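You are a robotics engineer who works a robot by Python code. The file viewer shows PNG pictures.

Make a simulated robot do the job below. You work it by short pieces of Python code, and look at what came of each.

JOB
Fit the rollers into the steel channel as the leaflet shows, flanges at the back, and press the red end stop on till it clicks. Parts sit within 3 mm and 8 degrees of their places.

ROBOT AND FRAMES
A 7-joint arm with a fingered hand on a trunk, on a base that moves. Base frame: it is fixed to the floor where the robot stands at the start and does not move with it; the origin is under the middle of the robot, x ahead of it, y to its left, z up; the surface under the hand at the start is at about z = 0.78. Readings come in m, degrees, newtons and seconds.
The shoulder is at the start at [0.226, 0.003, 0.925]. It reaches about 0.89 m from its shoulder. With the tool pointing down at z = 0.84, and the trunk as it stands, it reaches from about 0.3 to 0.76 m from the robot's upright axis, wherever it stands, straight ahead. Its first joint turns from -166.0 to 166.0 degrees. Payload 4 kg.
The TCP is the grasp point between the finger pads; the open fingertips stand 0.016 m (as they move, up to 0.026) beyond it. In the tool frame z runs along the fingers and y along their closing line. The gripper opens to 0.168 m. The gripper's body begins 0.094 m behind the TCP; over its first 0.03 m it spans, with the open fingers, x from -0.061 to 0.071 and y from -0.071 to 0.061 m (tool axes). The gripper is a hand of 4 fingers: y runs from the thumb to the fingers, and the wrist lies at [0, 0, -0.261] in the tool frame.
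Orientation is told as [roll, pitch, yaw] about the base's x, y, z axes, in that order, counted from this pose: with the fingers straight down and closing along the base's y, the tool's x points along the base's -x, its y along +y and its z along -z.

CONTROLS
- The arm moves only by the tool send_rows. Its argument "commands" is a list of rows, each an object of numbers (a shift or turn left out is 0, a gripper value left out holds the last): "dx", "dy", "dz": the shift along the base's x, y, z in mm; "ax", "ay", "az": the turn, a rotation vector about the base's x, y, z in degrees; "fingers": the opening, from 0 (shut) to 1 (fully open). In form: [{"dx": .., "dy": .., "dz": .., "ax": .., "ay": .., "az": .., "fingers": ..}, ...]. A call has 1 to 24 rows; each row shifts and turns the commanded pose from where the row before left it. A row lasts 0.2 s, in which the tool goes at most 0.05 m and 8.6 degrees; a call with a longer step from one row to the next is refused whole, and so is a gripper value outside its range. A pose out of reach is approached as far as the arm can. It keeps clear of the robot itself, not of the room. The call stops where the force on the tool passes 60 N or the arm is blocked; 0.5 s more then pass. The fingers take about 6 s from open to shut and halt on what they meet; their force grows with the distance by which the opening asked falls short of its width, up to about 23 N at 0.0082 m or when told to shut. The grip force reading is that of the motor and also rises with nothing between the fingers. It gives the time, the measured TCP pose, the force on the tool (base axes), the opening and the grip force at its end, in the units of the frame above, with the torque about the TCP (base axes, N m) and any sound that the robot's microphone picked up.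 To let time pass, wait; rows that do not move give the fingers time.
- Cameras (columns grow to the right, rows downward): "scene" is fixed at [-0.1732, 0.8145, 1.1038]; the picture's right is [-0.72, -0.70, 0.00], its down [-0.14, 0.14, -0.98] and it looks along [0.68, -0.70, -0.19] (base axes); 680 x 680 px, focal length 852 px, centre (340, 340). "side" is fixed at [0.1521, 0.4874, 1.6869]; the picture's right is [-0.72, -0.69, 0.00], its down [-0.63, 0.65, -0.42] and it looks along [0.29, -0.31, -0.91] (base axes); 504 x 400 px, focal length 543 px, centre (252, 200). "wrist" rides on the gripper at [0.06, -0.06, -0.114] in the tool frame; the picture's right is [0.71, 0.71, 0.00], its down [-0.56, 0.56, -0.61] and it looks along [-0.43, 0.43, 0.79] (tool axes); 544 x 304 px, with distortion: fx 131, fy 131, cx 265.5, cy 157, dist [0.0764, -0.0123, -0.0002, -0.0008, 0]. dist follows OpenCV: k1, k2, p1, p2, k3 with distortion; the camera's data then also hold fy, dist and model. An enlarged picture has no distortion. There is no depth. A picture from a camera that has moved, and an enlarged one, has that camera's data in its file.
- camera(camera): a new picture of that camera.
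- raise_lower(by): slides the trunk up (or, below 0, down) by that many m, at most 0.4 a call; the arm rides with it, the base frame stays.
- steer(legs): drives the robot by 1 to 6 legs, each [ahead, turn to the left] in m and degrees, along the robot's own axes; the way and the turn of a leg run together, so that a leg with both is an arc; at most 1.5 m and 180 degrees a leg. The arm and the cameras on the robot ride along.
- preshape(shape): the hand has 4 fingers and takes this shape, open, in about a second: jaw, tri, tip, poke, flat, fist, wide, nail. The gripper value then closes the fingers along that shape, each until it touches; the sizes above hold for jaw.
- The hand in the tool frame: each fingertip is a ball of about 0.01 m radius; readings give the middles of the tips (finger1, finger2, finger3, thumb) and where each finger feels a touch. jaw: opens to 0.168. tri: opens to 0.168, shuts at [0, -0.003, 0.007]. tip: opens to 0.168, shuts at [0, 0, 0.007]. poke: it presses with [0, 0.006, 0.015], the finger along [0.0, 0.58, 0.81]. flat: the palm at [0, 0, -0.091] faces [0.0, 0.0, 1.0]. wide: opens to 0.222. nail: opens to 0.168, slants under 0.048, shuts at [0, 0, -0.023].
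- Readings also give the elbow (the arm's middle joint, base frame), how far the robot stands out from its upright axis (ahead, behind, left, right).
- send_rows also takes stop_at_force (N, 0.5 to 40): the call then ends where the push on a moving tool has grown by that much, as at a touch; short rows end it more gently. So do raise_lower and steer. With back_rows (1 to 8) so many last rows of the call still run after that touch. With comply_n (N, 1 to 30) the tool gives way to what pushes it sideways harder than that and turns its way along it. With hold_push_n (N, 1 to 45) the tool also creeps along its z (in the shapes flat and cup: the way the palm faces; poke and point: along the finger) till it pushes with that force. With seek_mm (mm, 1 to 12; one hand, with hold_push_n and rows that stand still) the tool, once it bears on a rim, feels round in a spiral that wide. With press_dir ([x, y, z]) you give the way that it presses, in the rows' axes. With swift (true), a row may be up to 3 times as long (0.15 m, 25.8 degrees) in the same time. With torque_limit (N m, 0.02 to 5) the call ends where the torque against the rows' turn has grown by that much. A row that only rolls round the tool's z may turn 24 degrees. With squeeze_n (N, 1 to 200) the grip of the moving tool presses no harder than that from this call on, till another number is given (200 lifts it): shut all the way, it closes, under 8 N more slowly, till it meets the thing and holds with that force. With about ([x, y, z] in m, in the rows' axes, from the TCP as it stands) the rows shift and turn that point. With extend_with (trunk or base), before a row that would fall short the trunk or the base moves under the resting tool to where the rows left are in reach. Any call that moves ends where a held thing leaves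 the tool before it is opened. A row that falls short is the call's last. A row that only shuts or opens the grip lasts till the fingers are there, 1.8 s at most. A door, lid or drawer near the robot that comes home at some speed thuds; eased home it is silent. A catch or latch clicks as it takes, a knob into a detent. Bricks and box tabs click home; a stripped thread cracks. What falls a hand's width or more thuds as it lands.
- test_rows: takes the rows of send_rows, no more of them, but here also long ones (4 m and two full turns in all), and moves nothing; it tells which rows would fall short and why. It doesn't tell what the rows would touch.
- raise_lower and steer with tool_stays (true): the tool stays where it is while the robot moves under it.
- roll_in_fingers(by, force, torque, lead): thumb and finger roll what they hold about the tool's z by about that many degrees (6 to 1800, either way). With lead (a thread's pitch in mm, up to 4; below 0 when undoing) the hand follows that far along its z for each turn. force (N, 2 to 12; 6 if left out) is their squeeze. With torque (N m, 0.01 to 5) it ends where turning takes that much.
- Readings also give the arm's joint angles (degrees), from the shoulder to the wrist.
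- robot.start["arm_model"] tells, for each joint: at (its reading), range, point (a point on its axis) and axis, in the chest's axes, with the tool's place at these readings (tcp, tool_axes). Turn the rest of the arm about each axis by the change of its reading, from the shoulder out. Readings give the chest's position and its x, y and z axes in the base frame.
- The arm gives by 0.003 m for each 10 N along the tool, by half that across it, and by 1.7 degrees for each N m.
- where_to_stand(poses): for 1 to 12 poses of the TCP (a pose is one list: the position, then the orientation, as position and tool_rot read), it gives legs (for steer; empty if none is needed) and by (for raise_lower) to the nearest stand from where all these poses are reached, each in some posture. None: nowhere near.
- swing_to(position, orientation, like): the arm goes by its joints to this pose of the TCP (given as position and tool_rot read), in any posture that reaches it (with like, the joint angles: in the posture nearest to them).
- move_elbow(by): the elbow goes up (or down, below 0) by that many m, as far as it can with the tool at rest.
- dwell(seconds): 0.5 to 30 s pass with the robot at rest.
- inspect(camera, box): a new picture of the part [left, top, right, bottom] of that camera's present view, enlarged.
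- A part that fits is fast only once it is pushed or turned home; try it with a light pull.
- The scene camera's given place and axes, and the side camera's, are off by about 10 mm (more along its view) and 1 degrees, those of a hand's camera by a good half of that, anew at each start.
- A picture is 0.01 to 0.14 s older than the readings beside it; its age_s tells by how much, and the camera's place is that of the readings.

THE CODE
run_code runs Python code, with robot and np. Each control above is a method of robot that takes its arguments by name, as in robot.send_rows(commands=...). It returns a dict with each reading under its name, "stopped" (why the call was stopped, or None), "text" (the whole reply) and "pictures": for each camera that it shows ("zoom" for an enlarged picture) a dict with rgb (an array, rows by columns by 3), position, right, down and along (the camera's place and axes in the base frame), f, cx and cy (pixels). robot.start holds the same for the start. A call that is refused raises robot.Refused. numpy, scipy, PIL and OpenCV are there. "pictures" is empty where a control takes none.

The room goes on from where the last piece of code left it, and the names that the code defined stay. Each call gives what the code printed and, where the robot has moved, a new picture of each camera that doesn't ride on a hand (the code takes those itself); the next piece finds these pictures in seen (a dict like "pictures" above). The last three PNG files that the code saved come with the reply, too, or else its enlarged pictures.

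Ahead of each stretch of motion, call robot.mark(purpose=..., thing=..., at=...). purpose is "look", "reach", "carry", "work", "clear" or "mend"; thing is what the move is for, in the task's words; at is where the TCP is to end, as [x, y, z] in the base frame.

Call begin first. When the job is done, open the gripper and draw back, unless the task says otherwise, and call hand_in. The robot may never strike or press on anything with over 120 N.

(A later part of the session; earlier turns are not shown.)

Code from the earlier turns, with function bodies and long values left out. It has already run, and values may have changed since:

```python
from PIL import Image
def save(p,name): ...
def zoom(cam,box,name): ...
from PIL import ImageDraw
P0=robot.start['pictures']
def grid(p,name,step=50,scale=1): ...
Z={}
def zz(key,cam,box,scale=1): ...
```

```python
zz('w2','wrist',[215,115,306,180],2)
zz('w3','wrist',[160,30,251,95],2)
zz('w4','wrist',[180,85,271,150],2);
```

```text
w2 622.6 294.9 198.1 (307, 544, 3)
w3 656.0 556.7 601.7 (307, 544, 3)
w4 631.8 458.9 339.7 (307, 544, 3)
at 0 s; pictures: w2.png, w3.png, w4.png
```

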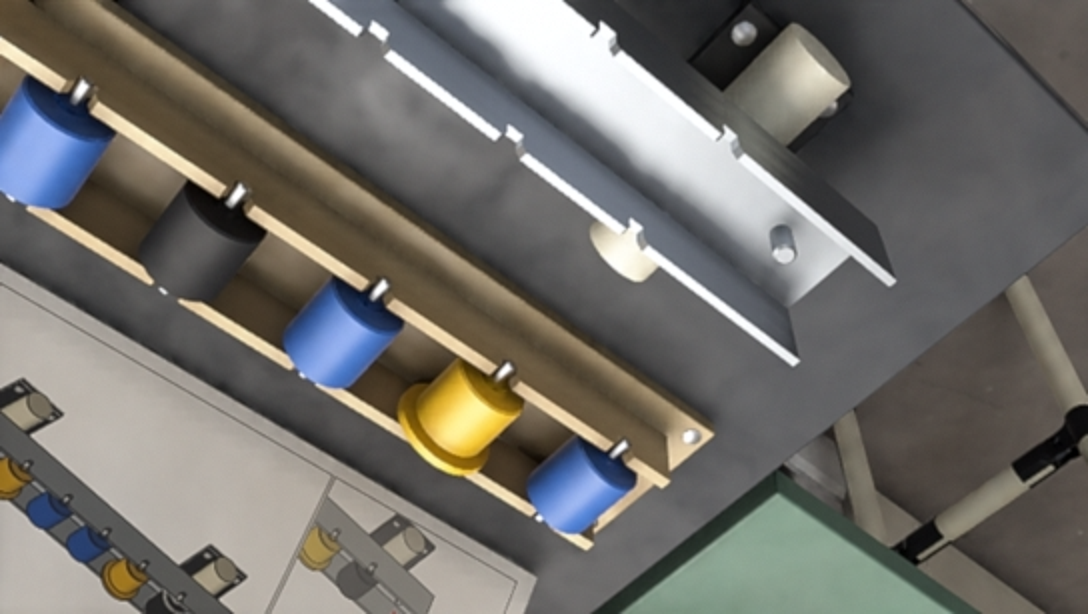

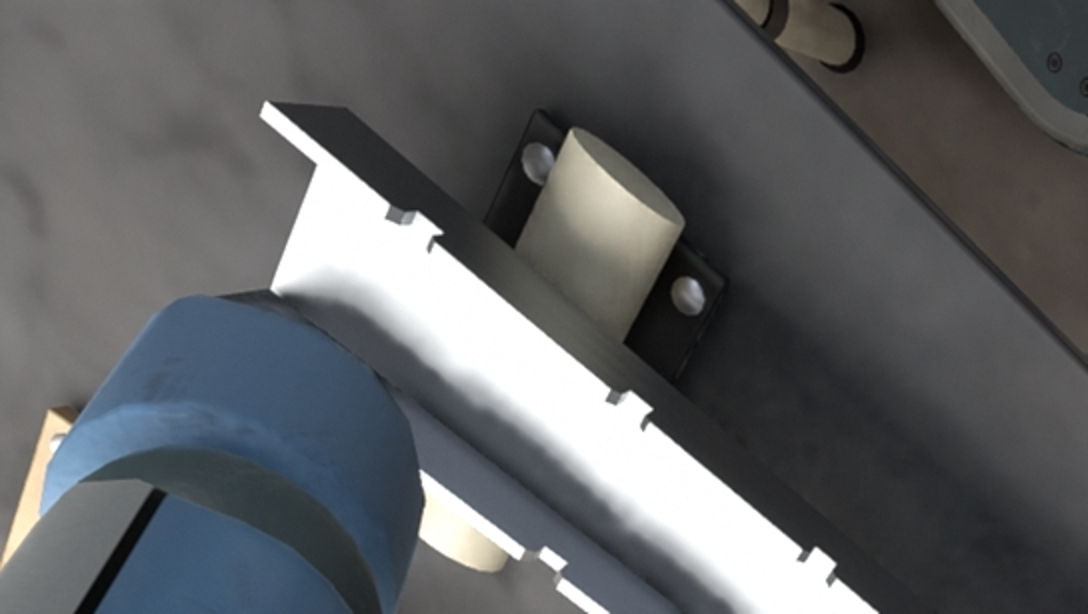

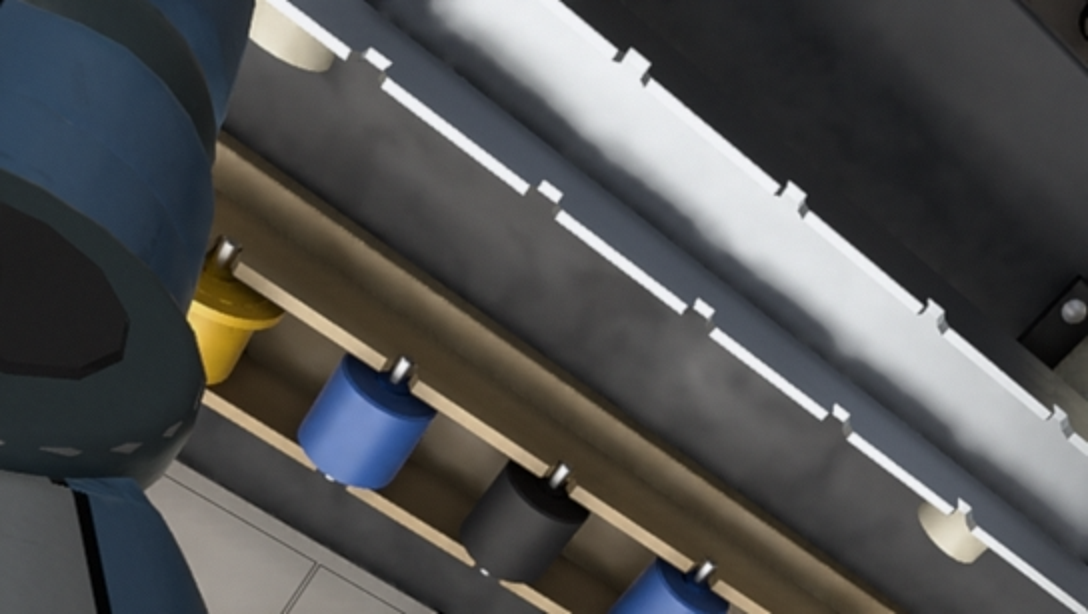

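```python
from scipy.spatial.transform import Rotation as Rot
from scipy.optimize import least_squares
R0=np.diag([-1.,1,-1])
def Rtool(rpy): return Rot.from_euler('xyz',rpy,degrees=True).as_matrix()@R0
S0=robot.start
for k in Z: Z[k]['state']=S0
par=dict(cx=.40,cy=.29,cyaw=0.,W=.027,t=.004,zt=.85,zb=.81,L=.38,u0=.08,pitch=.055,zn=.84,up=.025,zp=.825,
 rx=.53,ry=.33,ryaw=0.,rW=.027,rt=.005,rzt=.82,rzb=.79,rL=.38,ru0=.03,rp=.065,rza=.82,ah=.032,
 d0=0,d1=0,d2=0,d3=0,d4=0,d5=0,sx=.5,sy=-.1,sz=.86,su=-.015,sv=.035,ssz=.79)
for c in('scene','side','wrist'):
    for a in 'xyzabc': par[c+a]=0.
def cw(q,u,v,z,pre='c'):
    a=q[pre+'yaw']; return np.array([q[pre+'x']+u*np.sin(a)+v*np.cos(a), q[pre+'y']-u*np.cos(a)+v*np.sin(a), z])
def rw(q,u,v,z): return cw(q,u,v,z,'r')
def campose(q,p):
    c=p['cam']; Rm=np.array([p['right'],p['down'],p['along']]).T
    U,_,Vt=np.linalg.svd(Rm); Rm=U@Vt
    pos=np.array(p['position'])+Rm@np.array([q[c+'x'],q[c+'y'],q[c+'z']])
    return pos,Rm@Rot.from_rotvec([q[c+'a'],q[c+'b'],q[c+'c']]).as_matrix()
def proj(q,p,X):
    pos,Rm=campose(q,p); d=(np.asarray(X)-pos)@Rm
    return (np.stack([p['f']*d[...,0]/d[...,2]+p['cx'],p['f']*d[...,1]/d[...,2]+p['cy']],-1))*p['scale']
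OBS=[]
def ob(key,expr,px,sig=1.5): OBS.append((key,compile(expr,'e','eval'),np.array(px,float),sig,expr))
def mid(a,b): return ((a[0]+b[0])/2,(a[1]+b[1])/2)
for k,L_ in {'a1':[('C(0,W,zt)',(70,234)),('C(0,W-t,zt)',(85,239)),('C(0,-W+t,zt)',(282,318)),('C(0,-W,zt)',(298,323)),('C(0,-W,zb)',(303,578)),('C(0,W,zb)',(77,481)),('C(u0,W-t,zn)',(500.5,156)),
 ('K(ru0+rp,d1-ah,rza)',(35,211)),('K(ru0+2*rp,d2-ah,rza)',(318,117)),('K(ru0+3*rp,d3-ah,rza)',(581,28))],
'a2':[('C(u0+pitch,W-t,zn)',(147,368.5)),('C(u0+2*pitch,W-t,zn)',(368,289.5)),('C(u0+3*pitch,W-t,zn)',(569,218)),('C(u0,-W,zn)',(116.5,528)),('C(u0+pitch,-W,zn)',(357.5,435)),('C(u0+2*pitch,-W,zn)',(576,350.5)),
 ('K(ru0+4*rp,d4-ah,rza)',(219,249)),('K(ru0+5*rp,d5-ah,rza)',(429,178)),('K(rL,-rW,rzt)',(511,124))],
'a3':[('C(u0+3*pitch,-W,zn)',(178,363.5)),('C(u0+4*pitch,-W,zn)',(359,293)),('C(u0+5*pitch,-W,zn)',(525,229)),('C(u0+4*pitch,W-t,zn)',(156.5,242)),('C(u0+5*pitch,W-t,zn)',(326,181.5)),('C(L,W-t,zt)',(423,101)),('C(L,-W,zt)',(620,145)),('C(L,-W,zb)',(613,332))],
'a4':[('K(ru0,d0-ah,rza)',(514,321)),('K(0,rW,rzt)',(160,246)),('K(0,rW-rt,rzt)',(177,254)),('K(0,-rW+rt,rzt)',(338,329)),('K(0,-rW,rzt)',(357,338)),('K(0,-rW,rzb)',(367,521)),('K(0,rW-rt,rzb)',(188,431)),('K(su,sv,ssz)',(95,422)),('K(su,-sv,ssz)',(345,549))],
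'a6':[('np.array([sx,sy,sz])',(318,134))],
'b1':[('C(0,W,zt)',(112,515)),('C(0,W-t,zt)',(129,529)),('C(0,-W+t,zt)',(330,710)),('C(0,-W,zt)',(346,724)),('C(0,-W,zb)',(366,763)),('C(up,0,zp)',(356,511)),('C(u0,W-t/2,zn)',(474,156)),('C(u0,-W,zn)',(691.5,346)),('C(u0+pitch,-W,zn)',(909.5,98.5))],
'b5':[('C(u0+pitch,-W,zn)',(244,743.5)),('C(u0+2*pitch,-W,zn)',(430,533.5)),('C(u0+3*pitch,-W,zn)',(610.5,329)),('C(u0+pitch,W-t/2,zn)',(51,583))],
'b2':[('K(ru0,d0-ah,rza)',(485,514)),('K(ru0+rp,d1-ah,rza)',(717,270)),('K(ru0+2*rp,d2-ah,rza)',(937,42)),('K(ru0,d0+ah,rza)',(268,321)),('K(ru0+rp,d1+ah,rza)',(504,83)),
 ('K(0,rW,rzt)',(168,421)),('K(0,rW-rt,rzt)',(187,438)),('K(0,-rW+rt,rzt)',(354,592)),('K(0,-rW,rzt)',(373,610)),('K(0,-rW,rzb)',(406,646)),('K(0,rW-rt,rzb)',(224,480)),('K(su,sv,ssz)',(145,470)),('K(su,-sv,ssz)',(399,706))],
'b3':[('K(ru0+2*rp,d2-ah,rza)',(278,702)),('K(ru0+3*rp,d3-ah,rza)',(496,476)),('K(ru0+4*rp,d4-ah,rza)',(702,263)),('K(ru0+2*rp,d2+ah,rza)',(65,523)),('K(ru0+3*rp,d3+ah,rza)',(283,302)),('K(ru0+4*rp,d4+ah,rza)',(490,97))],
'b4':[('K(ru0+4*rp,d4+ah,rza)',(66,615)),('K(ru0+5*rp,d5+ah,rza)',(262,418)),('K(rL,rW-rt,rzt)',(371,340)),('np.array([sx,sy,sz])',(538,180))],
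'w2':[('C(0,-W,zt)',(896,281)),('C(0,-W+t,zt)',(890,286)),('C(0,W-t,zt)',(799,360)),('C(0,W,zt)',(794,365)),('C(up,0,zp)',(785,254)),
 ('K(ru0+4*rp,d4-ah,rza)',(86,83)),('K(ru0+3*rp,d3-ah,rza)',(242,188)),('K(ru0+2*rp,d2-ah,rza)',(384,283)),('K(ru0+rp,d1-ah,rza)',(510,366)),('K(ru0,d0-ah,rza)',(625,443)),
 ('K(0,-rW,rzt)',(669,481)),('K(0,-rW+rt,rzt)',(663,488)),('K(0,rW-rt,rzt)',(593,544)),('K(0,rW,rzt)',(588,550)),('K(su,-sv,ssz)',(690,437))],
'w3':[('C(L,-W,zt)',(267,101)),('C(L,-W+t,zt)',(260,115)),('C(L,-W,zb)',(347,107)),('C(u0+5*pitch,-W,zn)',(430.5,222)),('C(u0+4*pitch,-W,zn)',(642,400)),('C(u0+3*pitch,-W,zn)',(826.5,555.5))],
'w4':[('C(u0+4*pitch,W-t/2,zn)',(377,60)),('C(u0+3*pitch,W-t/2,zn)',(550,192)),('C(u0+2*pitch,W-t/2,zn)',(704,309)),('C(u0+3*pitch,-W,zn)',(641.5,56)),('C(u0+2*pitch,-W,zn)',(798,188)),('C(u0+pitch,-W,zn)',(938,305)),
 ('K(ru0+5*rp,d5-ah,rza)',(229,243)),('K(ru0+4*rp,d4-ah,rza)',(406,362)),('K(ru0+3*rp,d3-ah,rza)',(563,468))]}.items():
    for e,px in L_: ob(k,e,px)
def tips(s): return np.array(s['position'])+np.array(s['fingertips'])@Rtool(s['tool_rot']).T
EXTRA=[]
def solve(verbose=True):
    global par,cov
    names=list(par)
    def res(x,show=False):
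        q=dict(zip(names,x)); env=dict(q); env.update(np=np,C=lambda u,v,z:cw(q,u,v,z),K=lambda u,v,z:rw(q,u,v,z),tips=tips,Z=Z,Rtool=Rtool,G=globals(),q=q)
        r=[]
        for key,e,px,sig,ex in OBS:
            d=(proj(q,Z[key],eval(e,env))-px); r+=list(d/sig)
            if show and np.abs(d).max()>2*sig: print(key,ex,d.round(1))
        for c,s in(('scene',1),('side',1),('wrist',.55)):
            r+=[q[c+'x']/(.006*s),q[c+'y']/(.006*s),q[c+'z']/(.01*s)]+[q[c+a]/(np.radians(.7)*s) for a in 'abc']
        r+=[q['d%d'%i]/.002 for i in range(6)]
        for f in EXTRA: r+=list(np.atleast_1d(f(q)))
        return np.array(r)
    s=least_squares(res,np.array([par[n] for n in names],float),x_scale=.001,loss='soft_l1',f_scale=2)
    par=dict(zip(names,s.x)); cov=np.linalg.pinv(s.jac.T@s.jac); sd=np.sqrt(np.diag(cov))
    r=res(s.x,verbose); print('rms',np.sqrt(np.mean(r**2)))
    if verbose: print('; '.join('%s %.4f±%.4f'%(n,par[n],e) for n,e in zip(names,sd)))
solve()
for k in('a5','b5','b4','w1'): print(k,proj(par,Z[k],tips(S0)).round())
```

```text
a1 K(ru0+rp,d1-ah,rza) [-4.7  1.4]
b1 C(0,-W,zb) [0.1 3. ]
b3 K(ru0+2*rp,d2-ah,rza) [ 2.4 -3.1]
b3 K(ru0+2*rp,d2+ah,rza) [ 1.6 -3.7]
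b4 K(ru0+5*rp,d5+ah,rza) [ 1.5 -3.6]
w4 K(ru0+3*rp,d3-ah,rza) [3.7 0.2]
rms 0.6932630963712958
cx 0.3420±0.0036; cy 0.4417±0.0036; cyaw 0.0624±0.0055; W 0.0229±0.0003; t 0.0029±0.0001; zt 0.8505±0.0051; zb 0.8157±0.0054; L 0.3534±0.0039; u0 0.0747±0.0008; pitch 0.0498±0.0006; zn 0.8415±0.0052; up 0.0250±0.0004; zp 0.8336±0.0053; rx 0.4744±0.0045; ry 0.4748±0.0041; ryaw 0.0619±0.0056; rW 0.0257±0.0003; rt 0.0047±0.0002; rzt 0.8197±0.0054; rzb 0.7920±0.0056; rL 0.3384±0.0038; ru0 0.0248±0.0003; rp 0.0578±0.0006; rza 0.8151±0.0054; ah 0.0272±0.0003; d0 0.0003±0.0002; d1 0.0003±0.0003; d2 0.0005±0.0003; d3 0.0003±0.0003; d4 0.0001±0.0003; d5 0.0004±0.0004; sx 0.5040±0.0050; sy 0.1043±0.0043; sz 0.8529±0.0051; su -0.0080±0.0002; sv 0.0328±0.0004; ssz 0.7926±0.0056; scenex 0.0052±0.0042; sceney 0.0022±0.0041; scenez 0.0044±0.0073; scenea -0.0034±0.0013; sceneb 0.0003±0.0054; scenec -0.0107±0.0017; sidex -0.0034±0.0037; sidey 0.0005±0.0034; sidez -0.0036±0.0068; sidea 0.0006±0.0027; sideb -0.0034±0.0038; sidec -0.0050±0.0051; wristx 0.0000±0.0030; wristy 0.0007±0.0029; wristz -0.0002±0.0039; wrista -0.0048±0.0025; wristb 0.0031±0.0040; wristc 0.0130±0.0047
a5 [[1174.  661.]
 [ 142.  650.]
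 [ 164.  611.]
 [1028.  618.]]
b5 [[1184.  667.]
 [ 144.  682.]
 [ 134. -241.]
 [1098. -259.]]
b4 [[1373. 1514.]
 [ 332. 1529.]
 [ 322.  606.]
 [1286.  588.]]
w1 [[930. 217.]
 [805. 605.]
 [461. 610.]
 [324. 222.]]
at 0 s; pictures: none, as the robot has not moved
```

```python
def ray(p,px,q=None):
    q=q or par; pos,Rm=campose(q,p); u=np.array(px,float)/p['scale']
    d=Rm@np.array([(u[0]-p['cx'])/p['f'],(u[1]-p['cy'])/p['f'],1]); return pos,d/np.linalg.norm(d)
def onz(p,px,z):
    o,d=ray(p,px); return o+d*(z-o[2])/d[2]
def tri(*a):
    A=np.zeros((3,3));b=np.zeros(3)
    for p,px in a:
        o,d=ray(p,px);M=np.eye(3)-np.outer(d,d);A+=M;b+=M@o
    return np.linalg.solve(A,b)
for c in('scene','side'): Z[c]=dict(P0[c],cam=c,scale=1)
np.set_printoptions(precision=4,suppress=True,linewidth=150)
print('leaflet bottom',onz(Z['side'],(86,276),.784),onz(Z['b4'],(371,55),.784),tri((Z['side'],(86,276)),(Z['scene'],(7,514))))
print('leaflet mid',tri((Z['side'],(151,121)),(Z['scene'],(183,336))),tri((Z['side'],(175,12)),(Z['scene'],(233,238))))
robot.mark(purpose='reach',thing='black roller',at=list(rw(par,par['ru0']+3*par['rp'],0,.822)))
r=robot.preshape(shape='tip'); print(r['text']); S1=r
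zz('c1','scene',[240,0,540,300],2); zz('c2','side',[190,120,410,300],2)
Z['c1']['state']=Z['c2']['state']=S1
for k in('c1','c2'): print(k,proj(par,Z[k],tips(S1)).round())
```

```text
leaflet bottom [0.5534 0.4921 0.784 ] [0.5793 0.0746 0.784 ] [0.5527 0.4934 0.7874]
leaflet mid [0.6337 0.2415 0.9085] [0.704  0.1069 1.0105]
time: 0.9
position: [0.2946, 0.2736, 1.077]
tool_rot: [0.0, -0.1, 0.0]
contact_force: [0.8, 0.1, -0.3]
moment: [-0.02, 0.01, -0.02]
opening: 0.1677
grasp_force: 0.0
shape: tip
fingertips: [[0.1202, -0.0006, -0.0089], [-0.0001, 0.0924, 0.0068], [-0.1204, 0.0004, -0.0086], [0.0, -0.0929, 0.0068]]
joint angles: [-0.9, -74.7, -8.1, 91.6, -0.8, 96.4, -13.6]
elbow: [0.225, 0.0033, 1.2693]
trunk travel left (down, up): [-0.489, 0.101]
robot x, y, heading: [-0.0022, -0.0013, 0.1]
stands out: [0.428, 0.255, 0.378, 0.267]
chest position: [-0.0002, -0.0015, 1.0043]
chest axes: [[1.0, 0.0, 0.0], [0.0, 1.0, -0.0001], [0.0, 0.0001, 1.0]]
c1 1930.6 226.7 770.7 (680, 680, 3)
c2 1205.8 145.3 177.8 (400, 504, 3)
c1 [[1231.  869.]
 [ 290.  951.]
 [ 214.  837.]
 [ 970.  927.]]
c2 [[824. 746.]
 [238. 700.]
 [164. 178.]
 [689. 255.]]
at 1 s; pictures: scene, side, c1.png, c2.png
```

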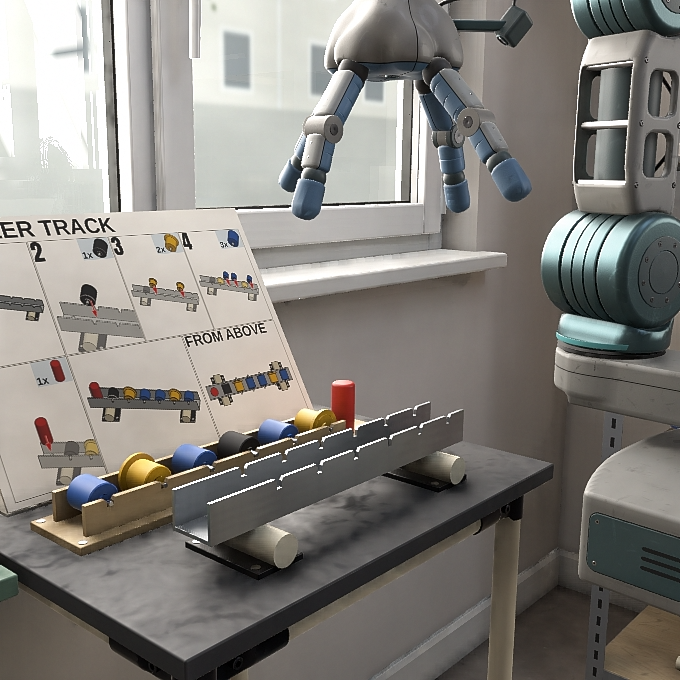

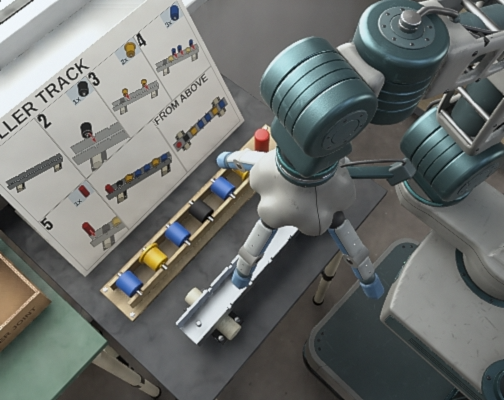

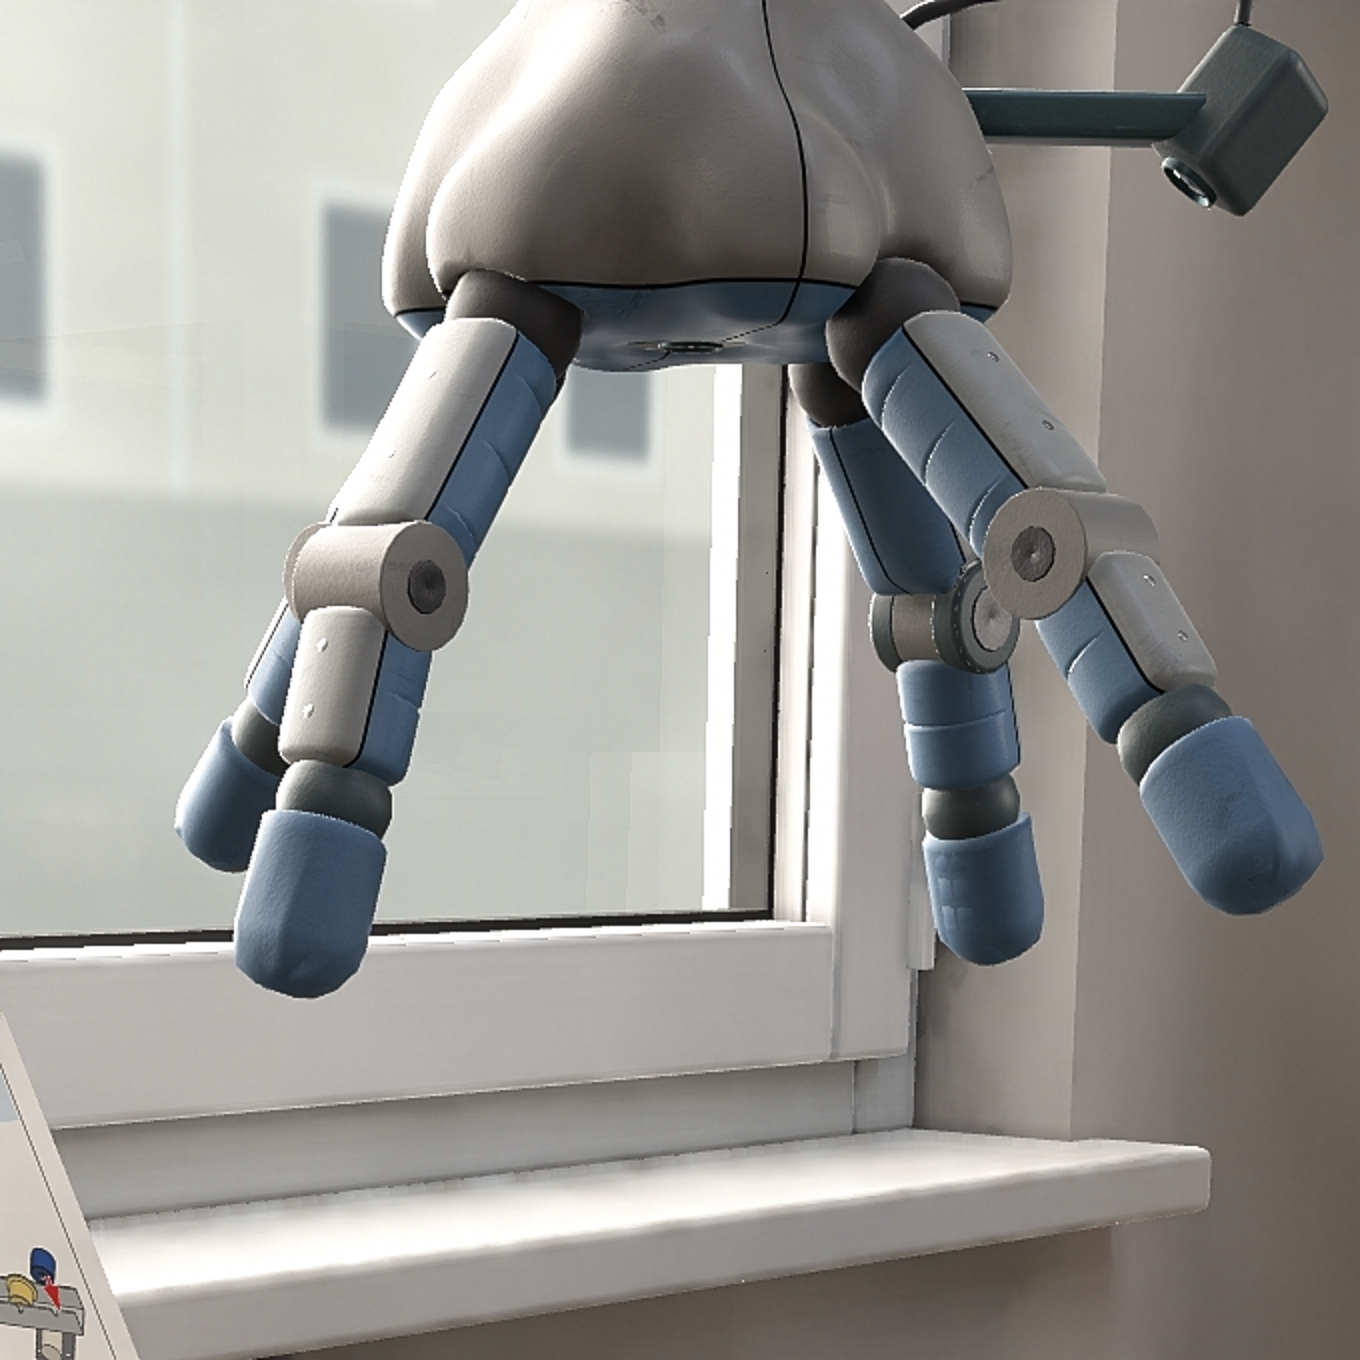

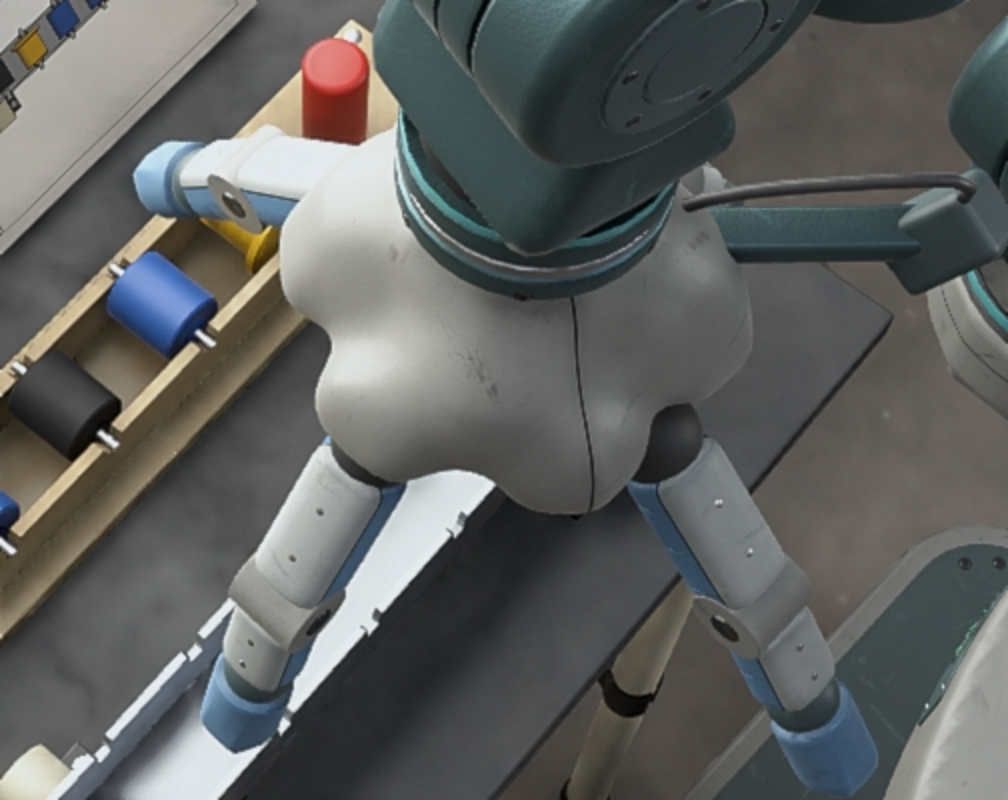

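```python
def circ(c,ax,r,n=60):
    ax=np.array(ax,float);ax/=np.linalg.norm(ax); a=np.cross(ax,[0,0,1.]) if abs(ax[2])<.9 else np.cross(ax,[1.,0,0]); a/=np.linalg.norm(a); b=np.cross(ax,a)
    t=np.linspace(0,2*np.pi,n)[:,None]; return np.array(c)+r*(np.cos(t)*a+np.sin(t)*b)
def overlay(key,curves,name=None,dots=True):
    p=Z[key]; im=Image.fromarray(p['rgb']).convert('RGB'); s=p['scale']; im=im.resize((im.width*s,im.height*s),Image.BICUBIC); d=ImageDraw.Draw(im)
    for cv in curves:
        px=proj(par,p,np.atleast_2d(cv))
        for x,y in px: d.ellipse([x-1,y-1,x+1,y+1],fill=(0,255,0))
    im.save(name or key+'o.png')
def VV(): a=par['ryaw']; return np.array([np.cos(a),np.sin(a),0])
def UU(): a=par['ryaw']; return np.array([np.sin(a),-np.cos(a),0])
def rack(i): return rw(par,par['ru0']+i*par['rp'],par['d%d'%i],par['rza'])
def slot(i): return cw(par,par['u0']+i*par['pitch'],0,par['zn']+.0025)
def rollc(c,ax=None,hl=.014,r=.016):
    ax=VV() if ax is None else ax
    return [circ(c+ax*hl,ax,r),circ(c-ax*hl,ax,r),circ(c-ax*par['ah'],ax,.0025,16),circ(c+ax*par['ah'],ax,.0025,16)]
overlay('b2',rollc(rack(0))+rollc(rack(1))); Z['a4s']=dict(Z['a4'],scale=2); overlay('a4s',rollc(rack(0)))
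st=np.array([par['sx'],par['sy'],par['sz']])
Z['a6s']=dict(Z['a6'],scale=2);overlay('a6s',rollc(rack(5))+[circ(st-[0,0,.003],[0,0,1],.014),circ(st-[0,0,.06],[0,0,1],.014)])
def rowto(p0,R0_,p1,R1):
    d=(np.array(p1)-p0)*1000; a=Rot.from_matrix(R1@R0_.T).as_rotvec(degrees=True)
    return dict(dx=d[0],dy=d[1],dz=d[2],ax=a[0],ay=a[1],az=a[2])
up=np.array([0,0,.025])
seq=[(rack(3)+up,93.6),(slot(0)+up,93.6),(rack(1)+up,93.6),(slot(1)+up,93.6),(rack(5)+up,93.6),(rack(5)+up*4-[.05,0,0],3.6),(slot(4)+up,-86.4),(rack(0)+up,-86.4),(slot(2)+up,-86.4),(rack(2)+up,-86.4),(slot(3)+up,-86.4),(rack(4)+up,-86.4),(slot(5)+up,-86.4),(st,-86.4),(cw(par,.025,0,.87),-86.4)]
p=np.array(S1['position']);Rr=Rtool(S1['tool_rot']);rows=[]
for q_,y in seq:
    R1=Rtool([0,0,y]);rows.append(rowto(p,Rr,q_,R1));p=q_;Rr=R1
print(robot.test_rows(commands=rows)['text'])
```

```text
every row is in reach
fingertips at the last pose, as now bent (base frame): [[0.336, 0.536, 0.88], [0.437, 0.422, 0.863], [0.351, 0.297, 0.88], [0.251, 0.411, 0.863]]
at 1 s; pictures: scene, side, b2o.png, a4so.png, a6so.png
```

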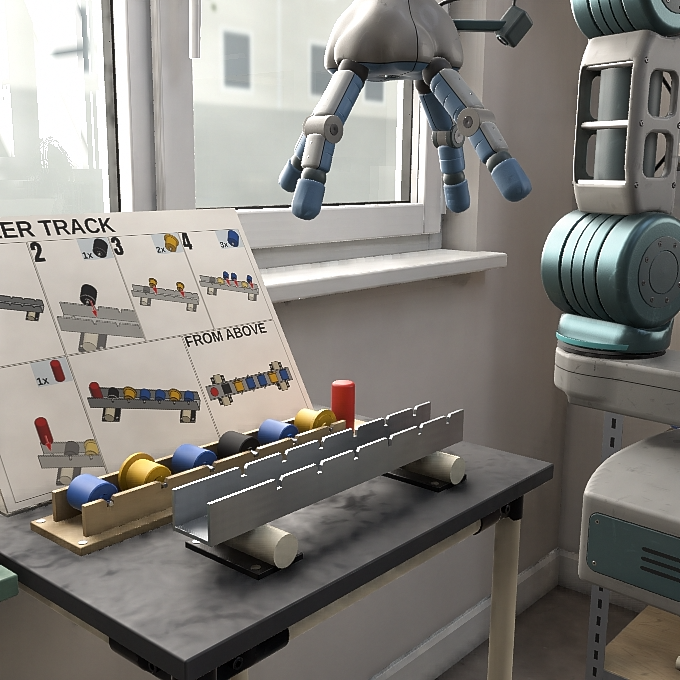

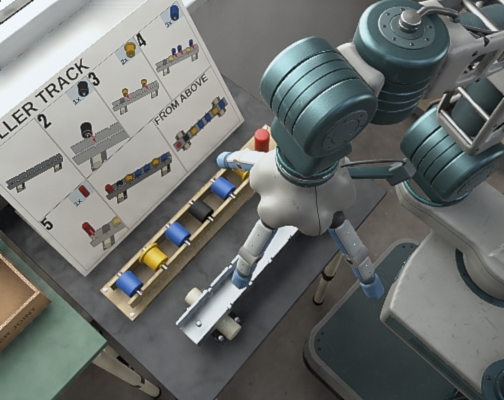

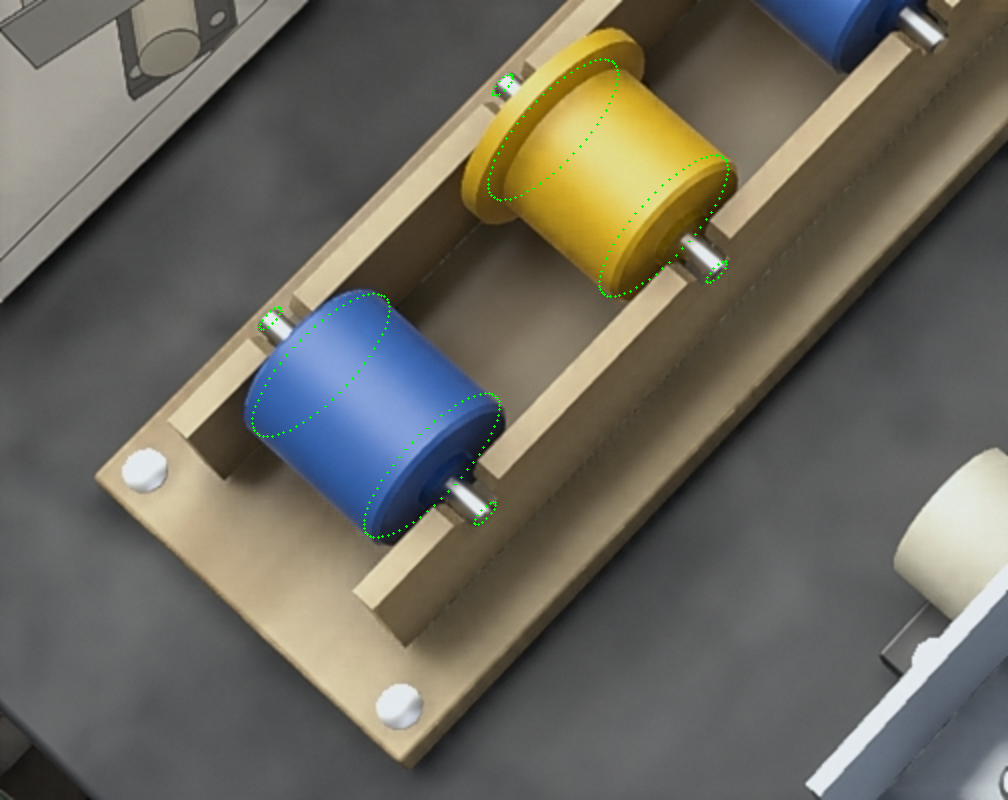

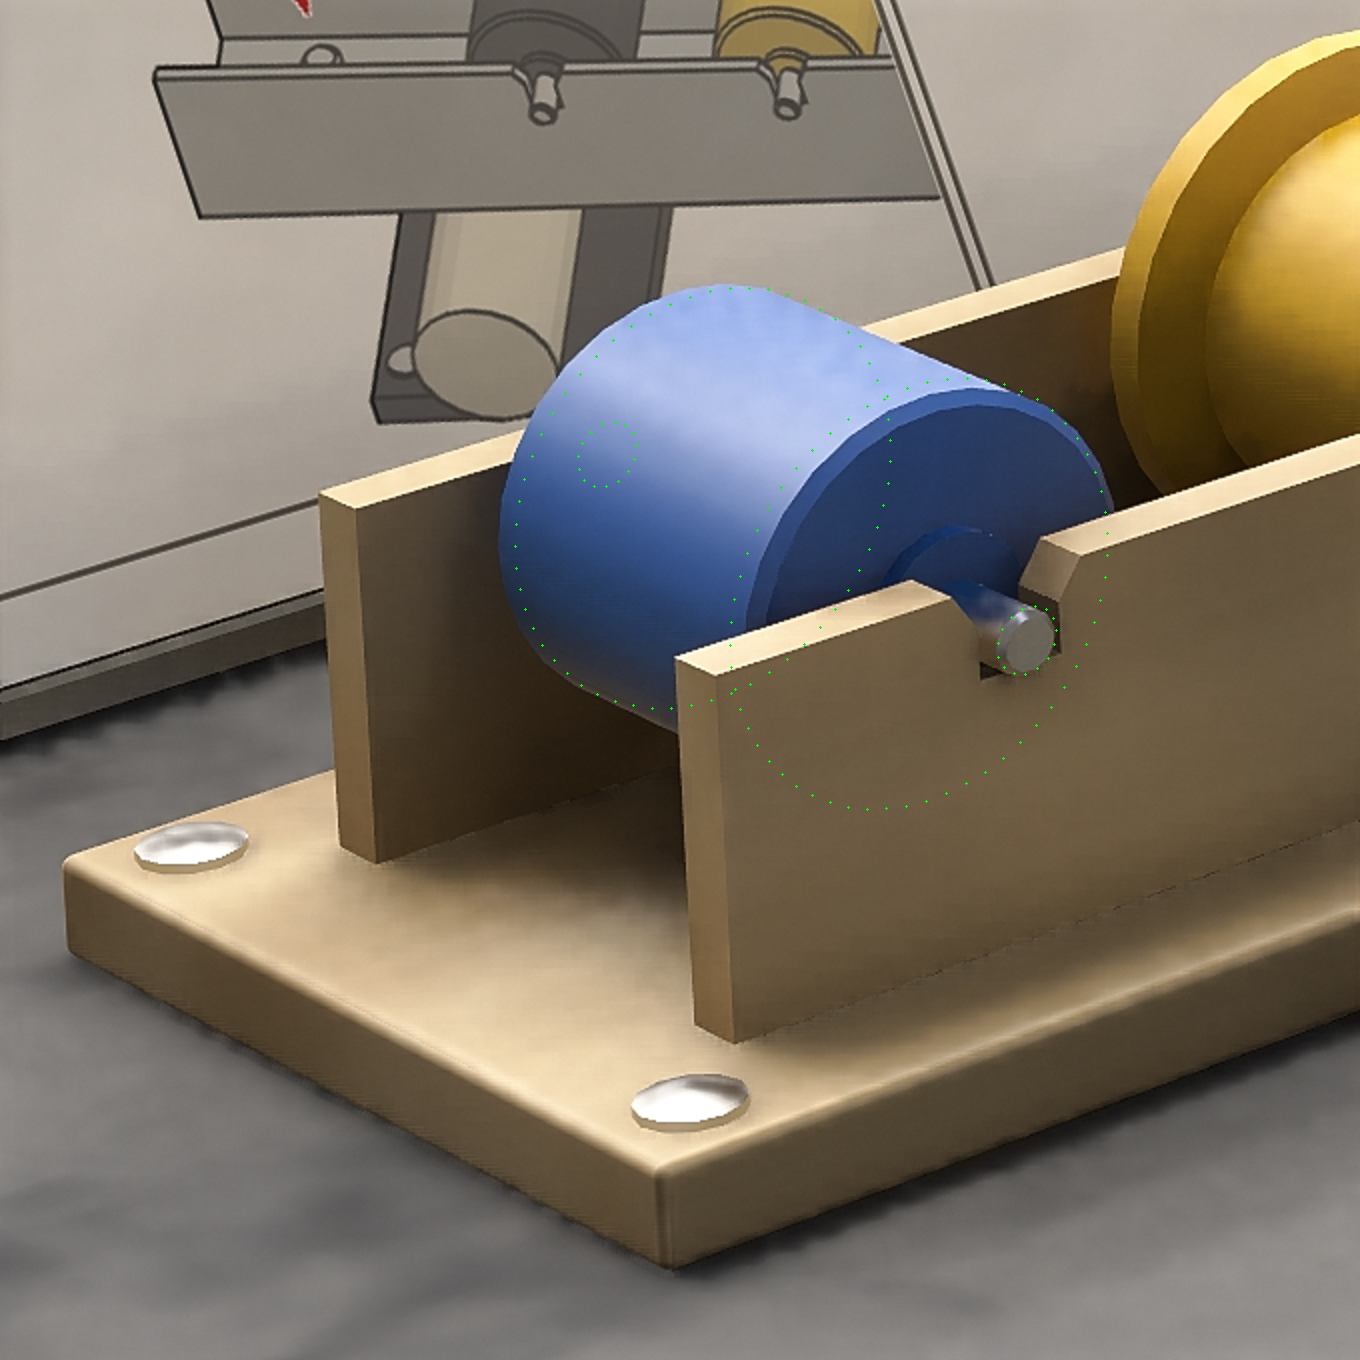

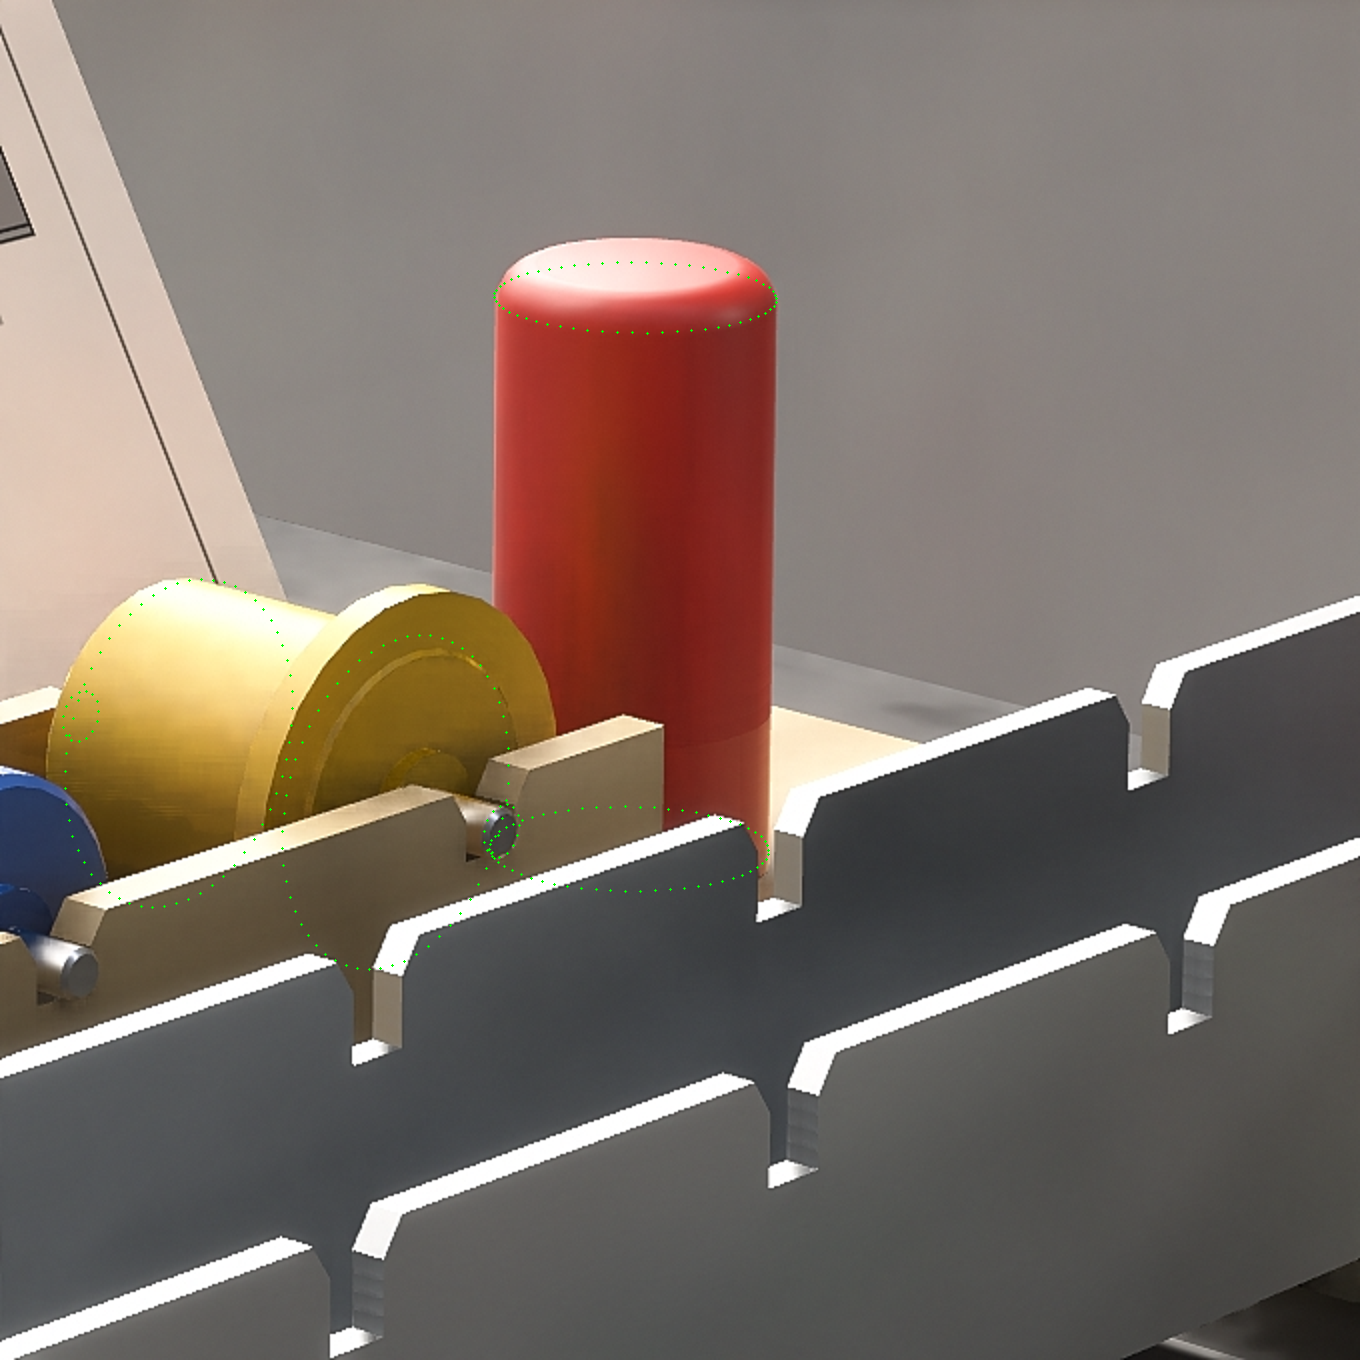

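```python
from scipy.special import comb
ST=S1
def brief(r):
    global ST; ST=r
    print('\n'.join(l for l in r['text'].split('\n') if not l.startswith(('elbow','trunk','stands','chest','shape'))))
def bez(P,n=300):
    P=np.array(P,float);k=len(P)-1;t=np.linspace(0,1,n)[:,None]
    return sum(comb(k,i)*t**i*(1-t)**(k-i)*P[i] for i in range(k+1))
def mkrows(ctrl,yaw=None,n=10,fingers=None,rot=(0,1),fstart=0,ease=True):
    p0=np.array(ST['position']);Ra=Rtool(ST['tool_rot'])
    c=bez([p0]+list(ctrl));s=np.r_[0,np.cumsum(np.linalg.norm(np.diff(c,axis=0),axis=1))]
    t=np.linspace(0,1,n+1); e=(0.3*t+0.7*(3*t**2-2*t**3)) if ease else t
    pts=np.stack([np.interp(e*s[-1],s,c[:,i]) for i in range(3)],1)
    rv=np.zeros(3) if yaw is None else Rot.from_matrix(Rtool([0,0,yaw])@Ra.T).as_rotvec(degrees=True)
    tt=np.clip((t-rot[0])/(rot[1]-rot[0]),0,1); er=.6*tt+.4*(3*tt**2-2*tt**3)
    rows=[]
    for i in range(n):
        d=(pts[i+1]-pts[i])*1000;a=rv*(er[i+1]-er[i])
        row=dict(dx=d[0],dy=d[1],dz=d[2],ax=a[0],ay=a[1],az=a[2]);row={k:round(float(v),3) for k,v in row.items()}
        if fingers is not None and i>=fstart: row['fingers']=float(fingers)
        rows.append(row)
    return rows
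def zat(key,cam,X,half,scale=2):
    b=Z[cam] if cam!='wrist' else None
    if cam=='wrist': box=X
    else:
        x,y=proj(par,b,X);H,Wd=b['rgb'].shape[:2];hx=half;hy=half*H/Wd
        x=min(max(x,hx),Wd-hx);y=min(max(y,hy),H-hy);box=[int(x-hx),int(y-hy),int(x-hx)+int(2*hx),int(y-hy)+int(2*hy)]
    p=zz(key,cam,box,scale);p['state']=ST;return p
ez=np.array([0,0,1.])
YAW=90+np.degrees(par['ryaw'])
g=rack(3)+ez*.027
robot.mark(purpose='reach',thing='black roller',at=[float(v) for v in g])
brief(robot.preshape(shape='jaw'))
h=g+ez*.03
brief(robot.send_rows(commands=mkrows([h+ez*.12,h],yaw=YAW,n=20,fingers=.044/.168)))
zat('d1','scene',rack(3)+ez*.05,75); zat('d2','side',rack(3)+ez*.04,54); zat('d3','wrist',[185,75,346,166],0)
for k in('d1','d2','d3'): print(k,proj(par,Z[k],tips(ST)).round())
```

```text
time: 1.8
position: [0.2946, 0.2736, 1.0769]
tool_rot: [0.0, -0.1, 0.0]
contact_force: [0.3, 0.3, -0.8]
moment: [0.02, 0.0, 0.02]
opening: 0.1678
grasp_force: 0.1
fingertips: [[0.0952, 0.0007, 0.0057], [-0.0001, 0.0924, 0.0068], [-0.0958, -0.0003, 0.0065], [0.0, -0.0929, 0.0068]]
joint angles: [-0.9, -74.8, -8.1, 91.6, -0.8, 96.4, -13.6]
robot x, y, heading: [-0.0022, -0.0013, 0.1]
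time: 6.3
position: [0.4867, 0.2767, 0.8718]
tool_rot: [-0.2, 0.0, 93.9]
contact_force: [-0.1, -0.2, -0.2]
moment: [0.02, 0.01, 0.01]
opening: 0.0433
grasp_force: 0.0
fingertips: [[0.031, -0.0002, 0.0069], [0.0, 0.032, 0.0073], [-0.0314, -0.0006, 0.0067], [0.0002, -0.0322, 0.0067]]
joint angles: [13.6, -63.5, 24.0, 92.9, 0.1, 62.9, -133.9]
joints allow a turn about the tool's z of: [310.0, -40.0]
robot x, y, heading: [-0.0022, -0.0013, 0.1]
d1 3861.1 802.4 58.9 (680, 680, 3)
d2 2532.2 499.3 193.0 (400, 504, 3)
d3 452.6 271.7 275.9 (307, 544, 3)
d1 [[880. 631.]
 [882. 742.]
 [469. 739.]
 [494. 631.]]
d2 [[616. 263.]
 [634. 487.]
 [380. 501.]
 [372. 276.]]
d3 [[678. 386.]
 [663. 607.]
 [411. 609.]
 [381. 385.]]
at 6 s; pictures: scene, side, d1.png, d2.png, d3.png
```

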